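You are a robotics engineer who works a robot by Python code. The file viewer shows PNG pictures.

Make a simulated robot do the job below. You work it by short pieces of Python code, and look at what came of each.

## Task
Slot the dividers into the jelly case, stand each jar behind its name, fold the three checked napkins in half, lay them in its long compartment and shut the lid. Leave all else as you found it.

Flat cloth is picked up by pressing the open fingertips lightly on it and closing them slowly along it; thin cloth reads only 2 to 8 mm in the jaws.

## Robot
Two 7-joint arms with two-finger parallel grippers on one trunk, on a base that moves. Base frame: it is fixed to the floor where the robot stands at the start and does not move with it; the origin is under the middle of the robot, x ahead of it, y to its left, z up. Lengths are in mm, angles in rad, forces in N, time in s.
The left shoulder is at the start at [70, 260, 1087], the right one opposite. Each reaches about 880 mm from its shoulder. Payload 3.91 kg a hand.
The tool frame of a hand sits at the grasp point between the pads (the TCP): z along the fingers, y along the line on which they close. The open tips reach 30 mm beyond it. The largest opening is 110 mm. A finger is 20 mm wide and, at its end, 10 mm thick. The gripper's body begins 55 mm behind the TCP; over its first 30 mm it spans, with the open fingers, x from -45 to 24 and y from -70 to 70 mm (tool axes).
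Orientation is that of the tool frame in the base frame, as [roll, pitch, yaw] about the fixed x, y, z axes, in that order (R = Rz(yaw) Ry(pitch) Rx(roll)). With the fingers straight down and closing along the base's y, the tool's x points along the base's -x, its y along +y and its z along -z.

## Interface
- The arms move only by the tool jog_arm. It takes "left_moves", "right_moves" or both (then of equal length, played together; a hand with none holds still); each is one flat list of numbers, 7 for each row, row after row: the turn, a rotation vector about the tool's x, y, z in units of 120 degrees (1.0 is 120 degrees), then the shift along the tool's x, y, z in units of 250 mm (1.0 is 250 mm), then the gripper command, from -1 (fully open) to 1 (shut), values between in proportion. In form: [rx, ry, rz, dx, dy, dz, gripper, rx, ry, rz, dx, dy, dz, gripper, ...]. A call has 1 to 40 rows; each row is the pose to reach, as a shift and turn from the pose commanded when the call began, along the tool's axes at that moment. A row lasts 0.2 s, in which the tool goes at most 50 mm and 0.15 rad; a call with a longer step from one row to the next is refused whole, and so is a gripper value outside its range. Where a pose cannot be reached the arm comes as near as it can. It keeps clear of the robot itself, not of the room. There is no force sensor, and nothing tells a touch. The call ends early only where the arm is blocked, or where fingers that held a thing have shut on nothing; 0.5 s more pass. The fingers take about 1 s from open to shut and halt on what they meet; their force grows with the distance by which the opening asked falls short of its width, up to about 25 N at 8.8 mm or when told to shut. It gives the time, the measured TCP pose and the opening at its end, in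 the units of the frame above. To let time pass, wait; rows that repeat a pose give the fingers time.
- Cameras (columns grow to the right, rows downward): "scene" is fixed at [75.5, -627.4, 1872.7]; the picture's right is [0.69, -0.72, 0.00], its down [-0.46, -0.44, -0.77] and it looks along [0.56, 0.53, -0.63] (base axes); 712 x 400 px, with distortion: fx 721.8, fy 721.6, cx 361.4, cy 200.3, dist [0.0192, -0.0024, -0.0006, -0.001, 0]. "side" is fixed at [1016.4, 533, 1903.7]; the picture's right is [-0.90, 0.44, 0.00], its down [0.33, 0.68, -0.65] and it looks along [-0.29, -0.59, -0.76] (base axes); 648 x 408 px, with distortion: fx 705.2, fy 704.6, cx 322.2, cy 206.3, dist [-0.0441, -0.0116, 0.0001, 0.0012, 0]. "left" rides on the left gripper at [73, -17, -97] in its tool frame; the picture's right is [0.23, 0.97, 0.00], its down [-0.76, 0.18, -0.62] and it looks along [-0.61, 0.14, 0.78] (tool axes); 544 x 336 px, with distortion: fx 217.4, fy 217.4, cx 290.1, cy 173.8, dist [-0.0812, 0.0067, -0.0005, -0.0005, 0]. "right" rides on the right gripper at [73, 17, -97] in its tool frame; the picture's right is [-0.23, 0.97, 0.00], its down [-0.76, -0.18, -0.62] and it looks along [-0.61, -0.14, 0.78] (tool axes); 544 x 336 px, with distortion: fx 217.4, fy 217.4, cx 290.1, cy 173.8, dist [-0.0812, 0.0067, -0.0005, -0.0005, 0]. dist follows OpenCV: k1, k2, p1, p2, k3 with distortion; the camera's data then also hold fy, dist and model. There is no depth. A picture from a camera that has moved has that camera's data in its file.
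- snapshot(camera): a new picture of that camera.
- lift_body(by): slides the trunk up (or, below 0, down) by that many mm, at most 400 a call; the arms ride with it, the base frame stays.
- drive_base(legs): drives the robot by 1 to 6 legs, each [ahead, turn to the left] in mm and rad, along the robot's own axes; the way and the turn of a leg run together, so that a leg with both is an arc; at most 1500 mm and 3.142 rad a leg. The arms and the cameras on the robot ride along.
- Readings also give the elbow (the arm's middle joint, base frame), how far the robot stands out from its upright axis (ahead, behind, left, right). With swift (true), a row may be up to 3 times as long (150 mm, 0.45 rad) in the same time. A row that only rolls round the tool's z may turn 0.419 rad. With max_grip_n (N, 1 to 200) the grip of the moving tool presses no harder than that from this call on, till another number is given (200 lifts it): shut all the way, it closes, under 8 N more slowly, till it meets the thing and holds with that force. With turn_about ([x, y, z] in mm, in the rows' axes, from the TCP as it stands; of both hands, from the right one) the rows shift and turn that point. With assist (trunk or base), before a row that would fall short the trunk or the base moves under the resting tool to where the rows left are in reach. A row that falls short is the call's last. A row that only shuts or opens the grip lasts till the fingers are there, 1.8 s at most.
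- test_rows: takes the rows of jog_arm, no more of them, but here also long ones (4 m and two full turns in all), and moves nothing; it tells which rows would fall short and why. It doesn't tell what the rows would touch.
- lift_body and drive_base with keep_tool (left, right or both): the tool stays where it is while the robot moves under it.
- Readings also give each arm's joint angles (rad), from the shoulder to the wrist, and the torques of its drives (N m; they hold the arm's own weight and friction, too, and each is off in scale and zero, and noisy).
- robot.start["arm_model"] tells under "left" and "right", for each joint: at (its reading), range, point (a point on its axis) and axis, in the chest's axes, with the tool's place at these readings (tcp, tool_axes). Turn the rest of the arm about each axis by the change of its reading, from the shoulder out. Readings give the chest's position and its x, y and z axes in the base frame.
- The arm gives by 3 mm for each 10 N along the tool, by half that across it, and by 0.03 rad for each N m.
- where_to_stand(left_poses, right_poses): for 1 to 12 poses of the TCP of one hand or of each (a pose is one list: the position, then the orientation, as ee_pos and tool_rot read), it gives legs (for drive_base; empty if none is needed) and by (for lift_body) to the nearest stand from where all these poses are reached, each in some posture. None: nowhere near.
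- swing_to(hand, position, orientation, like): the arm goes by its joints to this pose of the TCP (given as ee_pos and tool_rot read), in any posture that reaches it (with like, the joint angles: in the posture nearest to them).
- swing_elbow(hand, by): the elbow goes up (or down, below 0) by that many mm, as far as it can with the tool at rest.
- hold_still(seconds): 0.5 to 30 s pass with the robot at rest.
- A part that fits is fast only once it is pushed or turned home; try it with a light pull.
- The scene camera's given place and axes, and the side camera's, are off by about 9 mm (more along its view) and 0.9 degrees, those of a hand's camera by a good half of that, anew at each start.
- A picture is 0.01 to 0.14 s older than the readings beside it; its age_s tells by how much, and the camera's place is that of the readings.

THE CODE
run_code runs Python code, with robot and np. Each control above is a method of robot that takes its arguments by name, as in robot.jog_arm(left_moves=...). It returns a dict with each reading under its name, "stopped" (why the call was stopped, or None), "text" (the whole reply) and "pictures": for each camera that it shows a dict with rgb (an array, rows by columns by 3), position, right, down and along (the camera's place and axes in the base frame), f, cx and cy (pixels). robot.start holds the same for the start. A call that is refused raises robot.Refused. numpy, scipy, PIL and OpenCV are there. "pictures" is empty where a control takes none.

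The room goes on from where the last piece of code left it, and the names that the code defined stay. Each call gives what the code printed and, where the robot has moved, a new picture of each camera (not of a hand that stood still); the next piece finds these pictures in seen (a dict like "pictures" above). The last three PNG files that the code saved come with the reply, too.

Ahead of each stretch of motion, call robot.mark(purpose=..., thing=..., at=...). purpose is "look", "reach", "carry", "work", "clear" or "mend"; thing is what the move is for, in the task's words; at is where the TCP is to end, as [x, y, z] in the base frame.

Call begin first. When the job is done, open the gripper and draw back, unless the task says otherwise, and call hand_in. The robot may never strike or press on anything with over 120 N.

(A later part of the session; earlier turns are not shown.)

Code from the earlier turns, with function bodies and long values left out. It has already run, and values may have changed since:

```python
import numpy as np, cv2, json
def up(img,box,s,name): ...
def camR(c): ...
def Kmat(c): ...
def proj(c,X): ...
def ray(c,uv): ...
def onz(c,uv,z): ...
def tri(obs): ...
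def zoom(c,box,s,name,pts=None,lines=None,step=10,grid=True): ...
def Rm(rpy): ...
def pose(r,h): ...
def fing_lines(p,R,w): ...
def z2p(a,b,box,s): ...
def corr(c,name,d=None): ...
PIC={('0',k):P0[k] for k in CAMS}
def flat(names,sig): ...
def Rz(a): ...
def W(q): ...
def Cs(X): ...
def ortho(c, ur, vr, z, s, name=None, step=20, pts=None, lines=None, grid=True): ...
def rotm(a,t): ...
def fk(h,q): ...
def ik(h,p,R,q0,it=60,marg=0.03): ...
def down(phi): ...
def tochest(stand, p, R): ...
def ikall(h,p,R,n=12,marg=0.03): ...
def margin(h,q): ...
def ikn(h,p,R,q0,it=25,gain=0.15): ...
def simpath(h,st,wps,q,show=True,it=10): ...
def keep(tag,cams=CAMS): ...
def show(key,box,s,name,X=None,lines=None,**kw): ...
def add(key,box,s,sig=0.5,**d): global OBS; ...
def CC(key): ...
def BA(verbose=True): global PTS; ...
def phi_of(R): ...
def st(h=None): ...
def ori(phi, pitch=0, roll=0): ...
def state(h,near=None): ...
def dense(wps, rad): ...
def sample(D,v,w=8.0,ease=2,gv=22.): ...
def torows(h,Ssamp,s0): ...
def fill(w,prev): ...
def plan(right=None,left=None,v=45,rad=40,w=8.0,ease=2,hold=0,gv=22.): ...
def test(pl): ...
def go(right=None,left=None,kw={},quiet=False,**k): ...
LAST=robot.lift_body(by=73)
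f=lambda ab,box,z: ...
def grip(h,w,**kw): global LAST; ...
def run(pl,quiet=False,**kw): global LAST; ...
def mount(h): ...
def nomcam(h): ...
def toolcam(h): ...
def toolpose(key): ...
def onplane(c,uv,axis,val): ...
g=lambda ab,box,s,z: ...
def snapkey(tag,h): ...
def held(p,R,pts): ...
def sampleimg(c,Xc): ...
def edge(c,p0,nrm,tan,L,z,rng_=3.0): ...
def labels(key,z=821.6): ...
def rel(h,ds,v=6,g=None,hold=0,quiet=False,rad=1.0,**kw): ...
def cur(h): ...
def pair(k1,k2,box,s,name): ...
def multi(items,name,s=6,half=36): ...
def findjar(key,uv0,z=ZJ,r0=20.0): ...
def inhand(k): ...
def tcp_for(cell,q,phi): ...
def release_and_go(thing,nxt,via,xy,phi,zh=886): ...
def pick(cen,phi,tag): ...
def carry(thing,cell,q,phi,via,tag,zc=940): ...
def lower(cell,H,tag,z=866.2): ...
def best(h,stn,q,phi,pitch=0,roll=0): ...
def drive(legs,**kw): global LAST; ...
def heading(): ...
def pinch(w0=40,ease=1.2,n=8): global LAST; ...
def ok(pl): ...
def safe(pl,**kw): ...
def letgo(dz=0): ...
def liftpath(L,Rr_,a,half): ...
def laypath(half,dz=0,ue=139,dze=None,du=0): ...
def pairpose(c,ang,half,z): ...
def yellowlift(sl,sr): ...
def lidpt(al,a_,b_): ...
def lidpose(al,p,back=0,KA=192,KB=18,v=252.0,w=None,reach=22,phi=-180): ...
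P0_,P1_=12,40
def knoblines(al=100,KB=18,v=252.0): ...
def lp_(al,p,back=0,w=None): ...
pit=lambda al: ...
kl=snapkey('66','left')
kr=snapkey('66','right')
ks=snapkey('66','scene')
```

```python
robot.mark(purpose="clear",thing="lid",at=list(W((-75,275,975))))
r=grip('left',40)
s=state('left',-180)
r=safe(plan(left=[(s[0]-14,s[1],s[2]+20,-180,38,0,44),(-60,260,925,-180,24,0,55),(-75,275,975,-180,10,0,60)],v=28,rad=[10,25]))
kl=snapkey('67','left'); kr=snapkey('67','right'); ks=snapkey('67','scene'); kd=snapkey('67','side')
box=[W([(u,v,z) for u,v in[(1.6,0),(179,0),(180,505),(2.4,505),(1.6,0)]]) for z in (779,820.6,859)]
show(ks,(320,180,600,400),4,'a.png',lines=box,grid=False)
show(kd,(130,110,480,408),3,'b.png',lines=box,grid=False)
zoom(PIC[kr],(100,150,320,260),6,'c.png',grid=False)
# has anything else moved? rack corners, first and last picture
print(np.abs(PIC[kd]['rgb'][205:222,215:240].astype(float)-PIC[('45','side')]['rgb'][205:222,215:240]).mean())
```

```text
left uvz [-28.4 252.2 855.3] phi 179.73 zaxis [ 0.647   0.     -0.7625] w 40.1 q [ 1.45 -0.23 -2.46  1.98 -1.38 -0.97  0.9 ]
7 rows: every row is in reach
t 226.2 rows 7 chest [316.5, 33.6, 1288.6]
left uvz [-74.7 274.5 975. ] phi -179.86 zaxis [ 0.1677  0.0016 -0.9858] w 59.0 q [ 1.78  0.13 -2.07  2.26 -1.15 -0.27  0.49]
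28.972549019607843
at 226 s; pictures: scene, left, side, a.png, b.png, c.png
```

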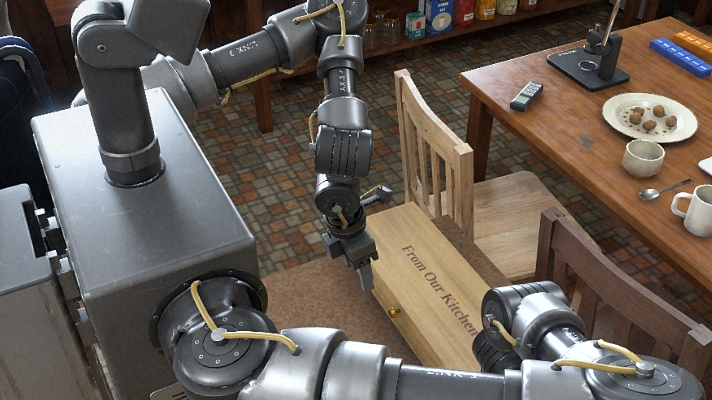

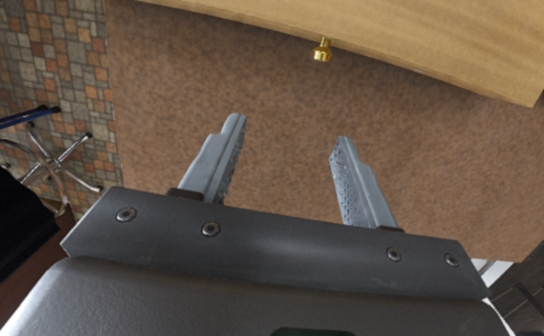

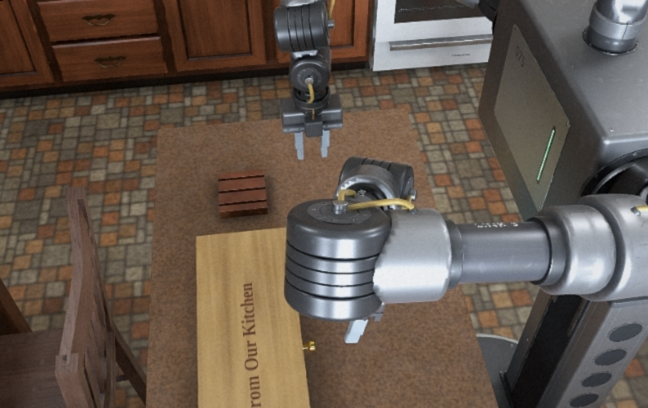

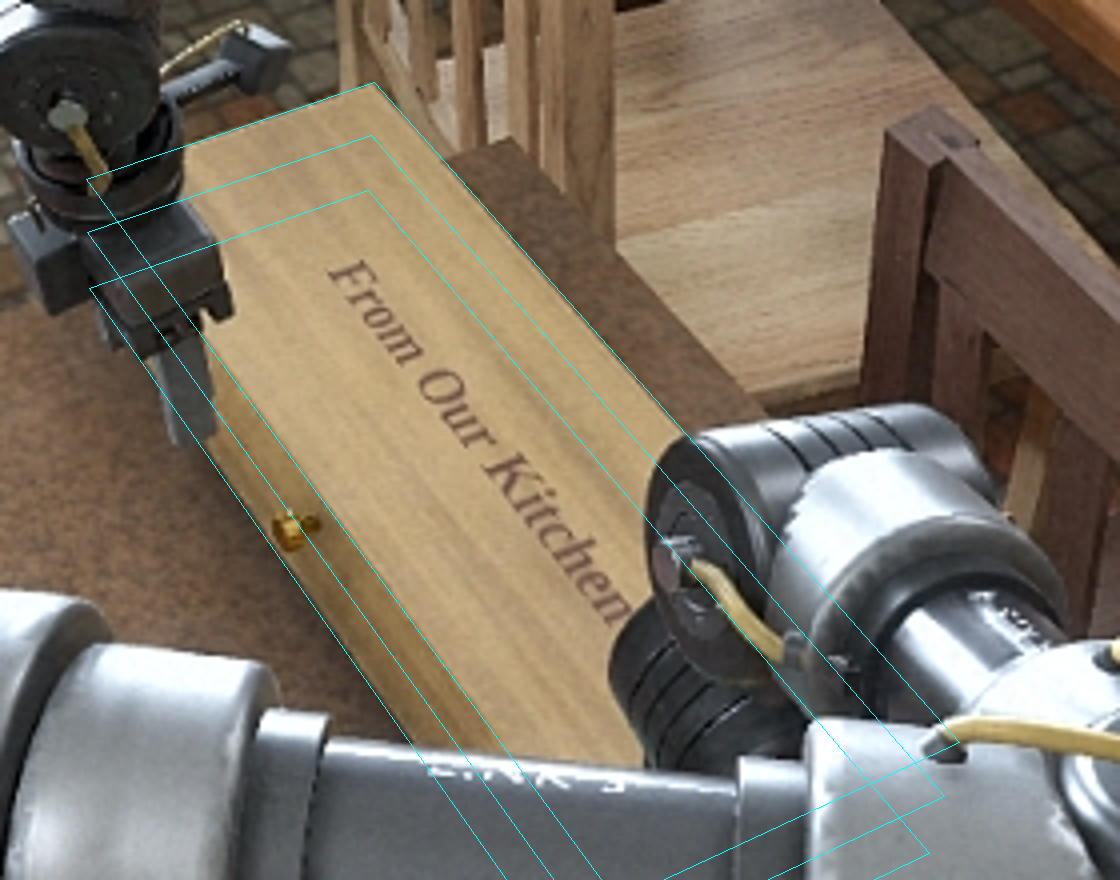

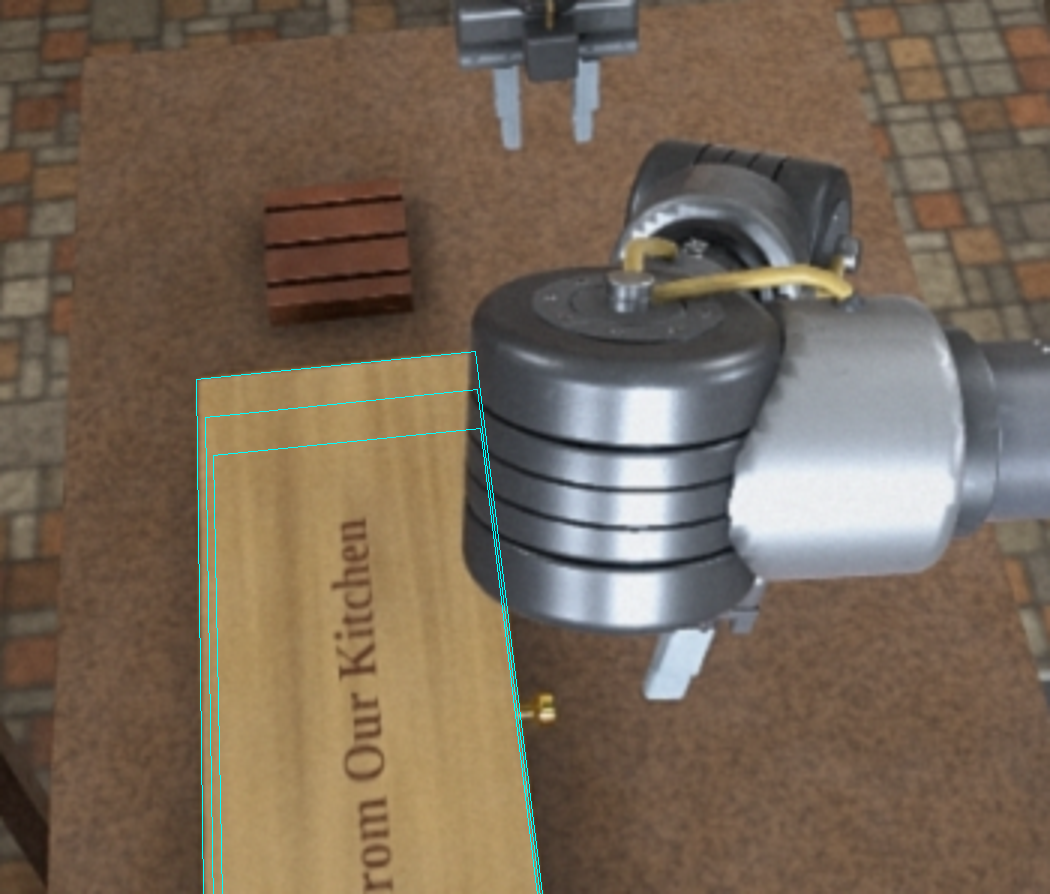

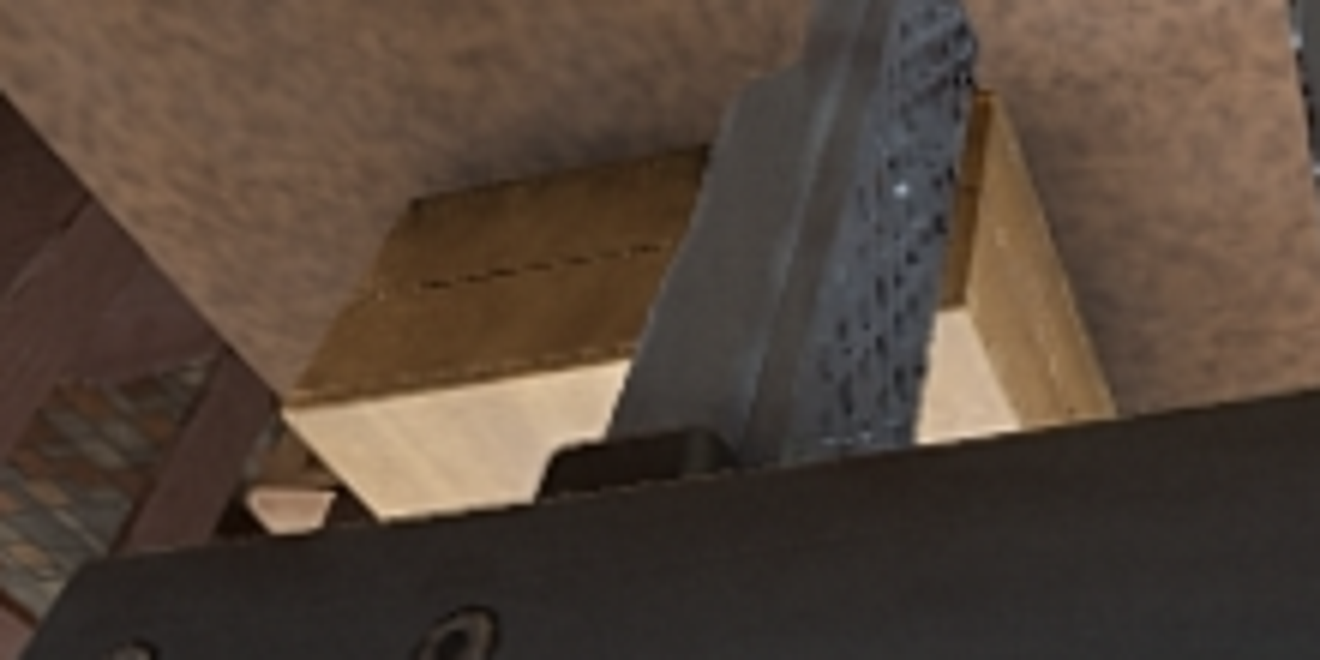

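Request:
hand_in()

```text
Handed in.
```

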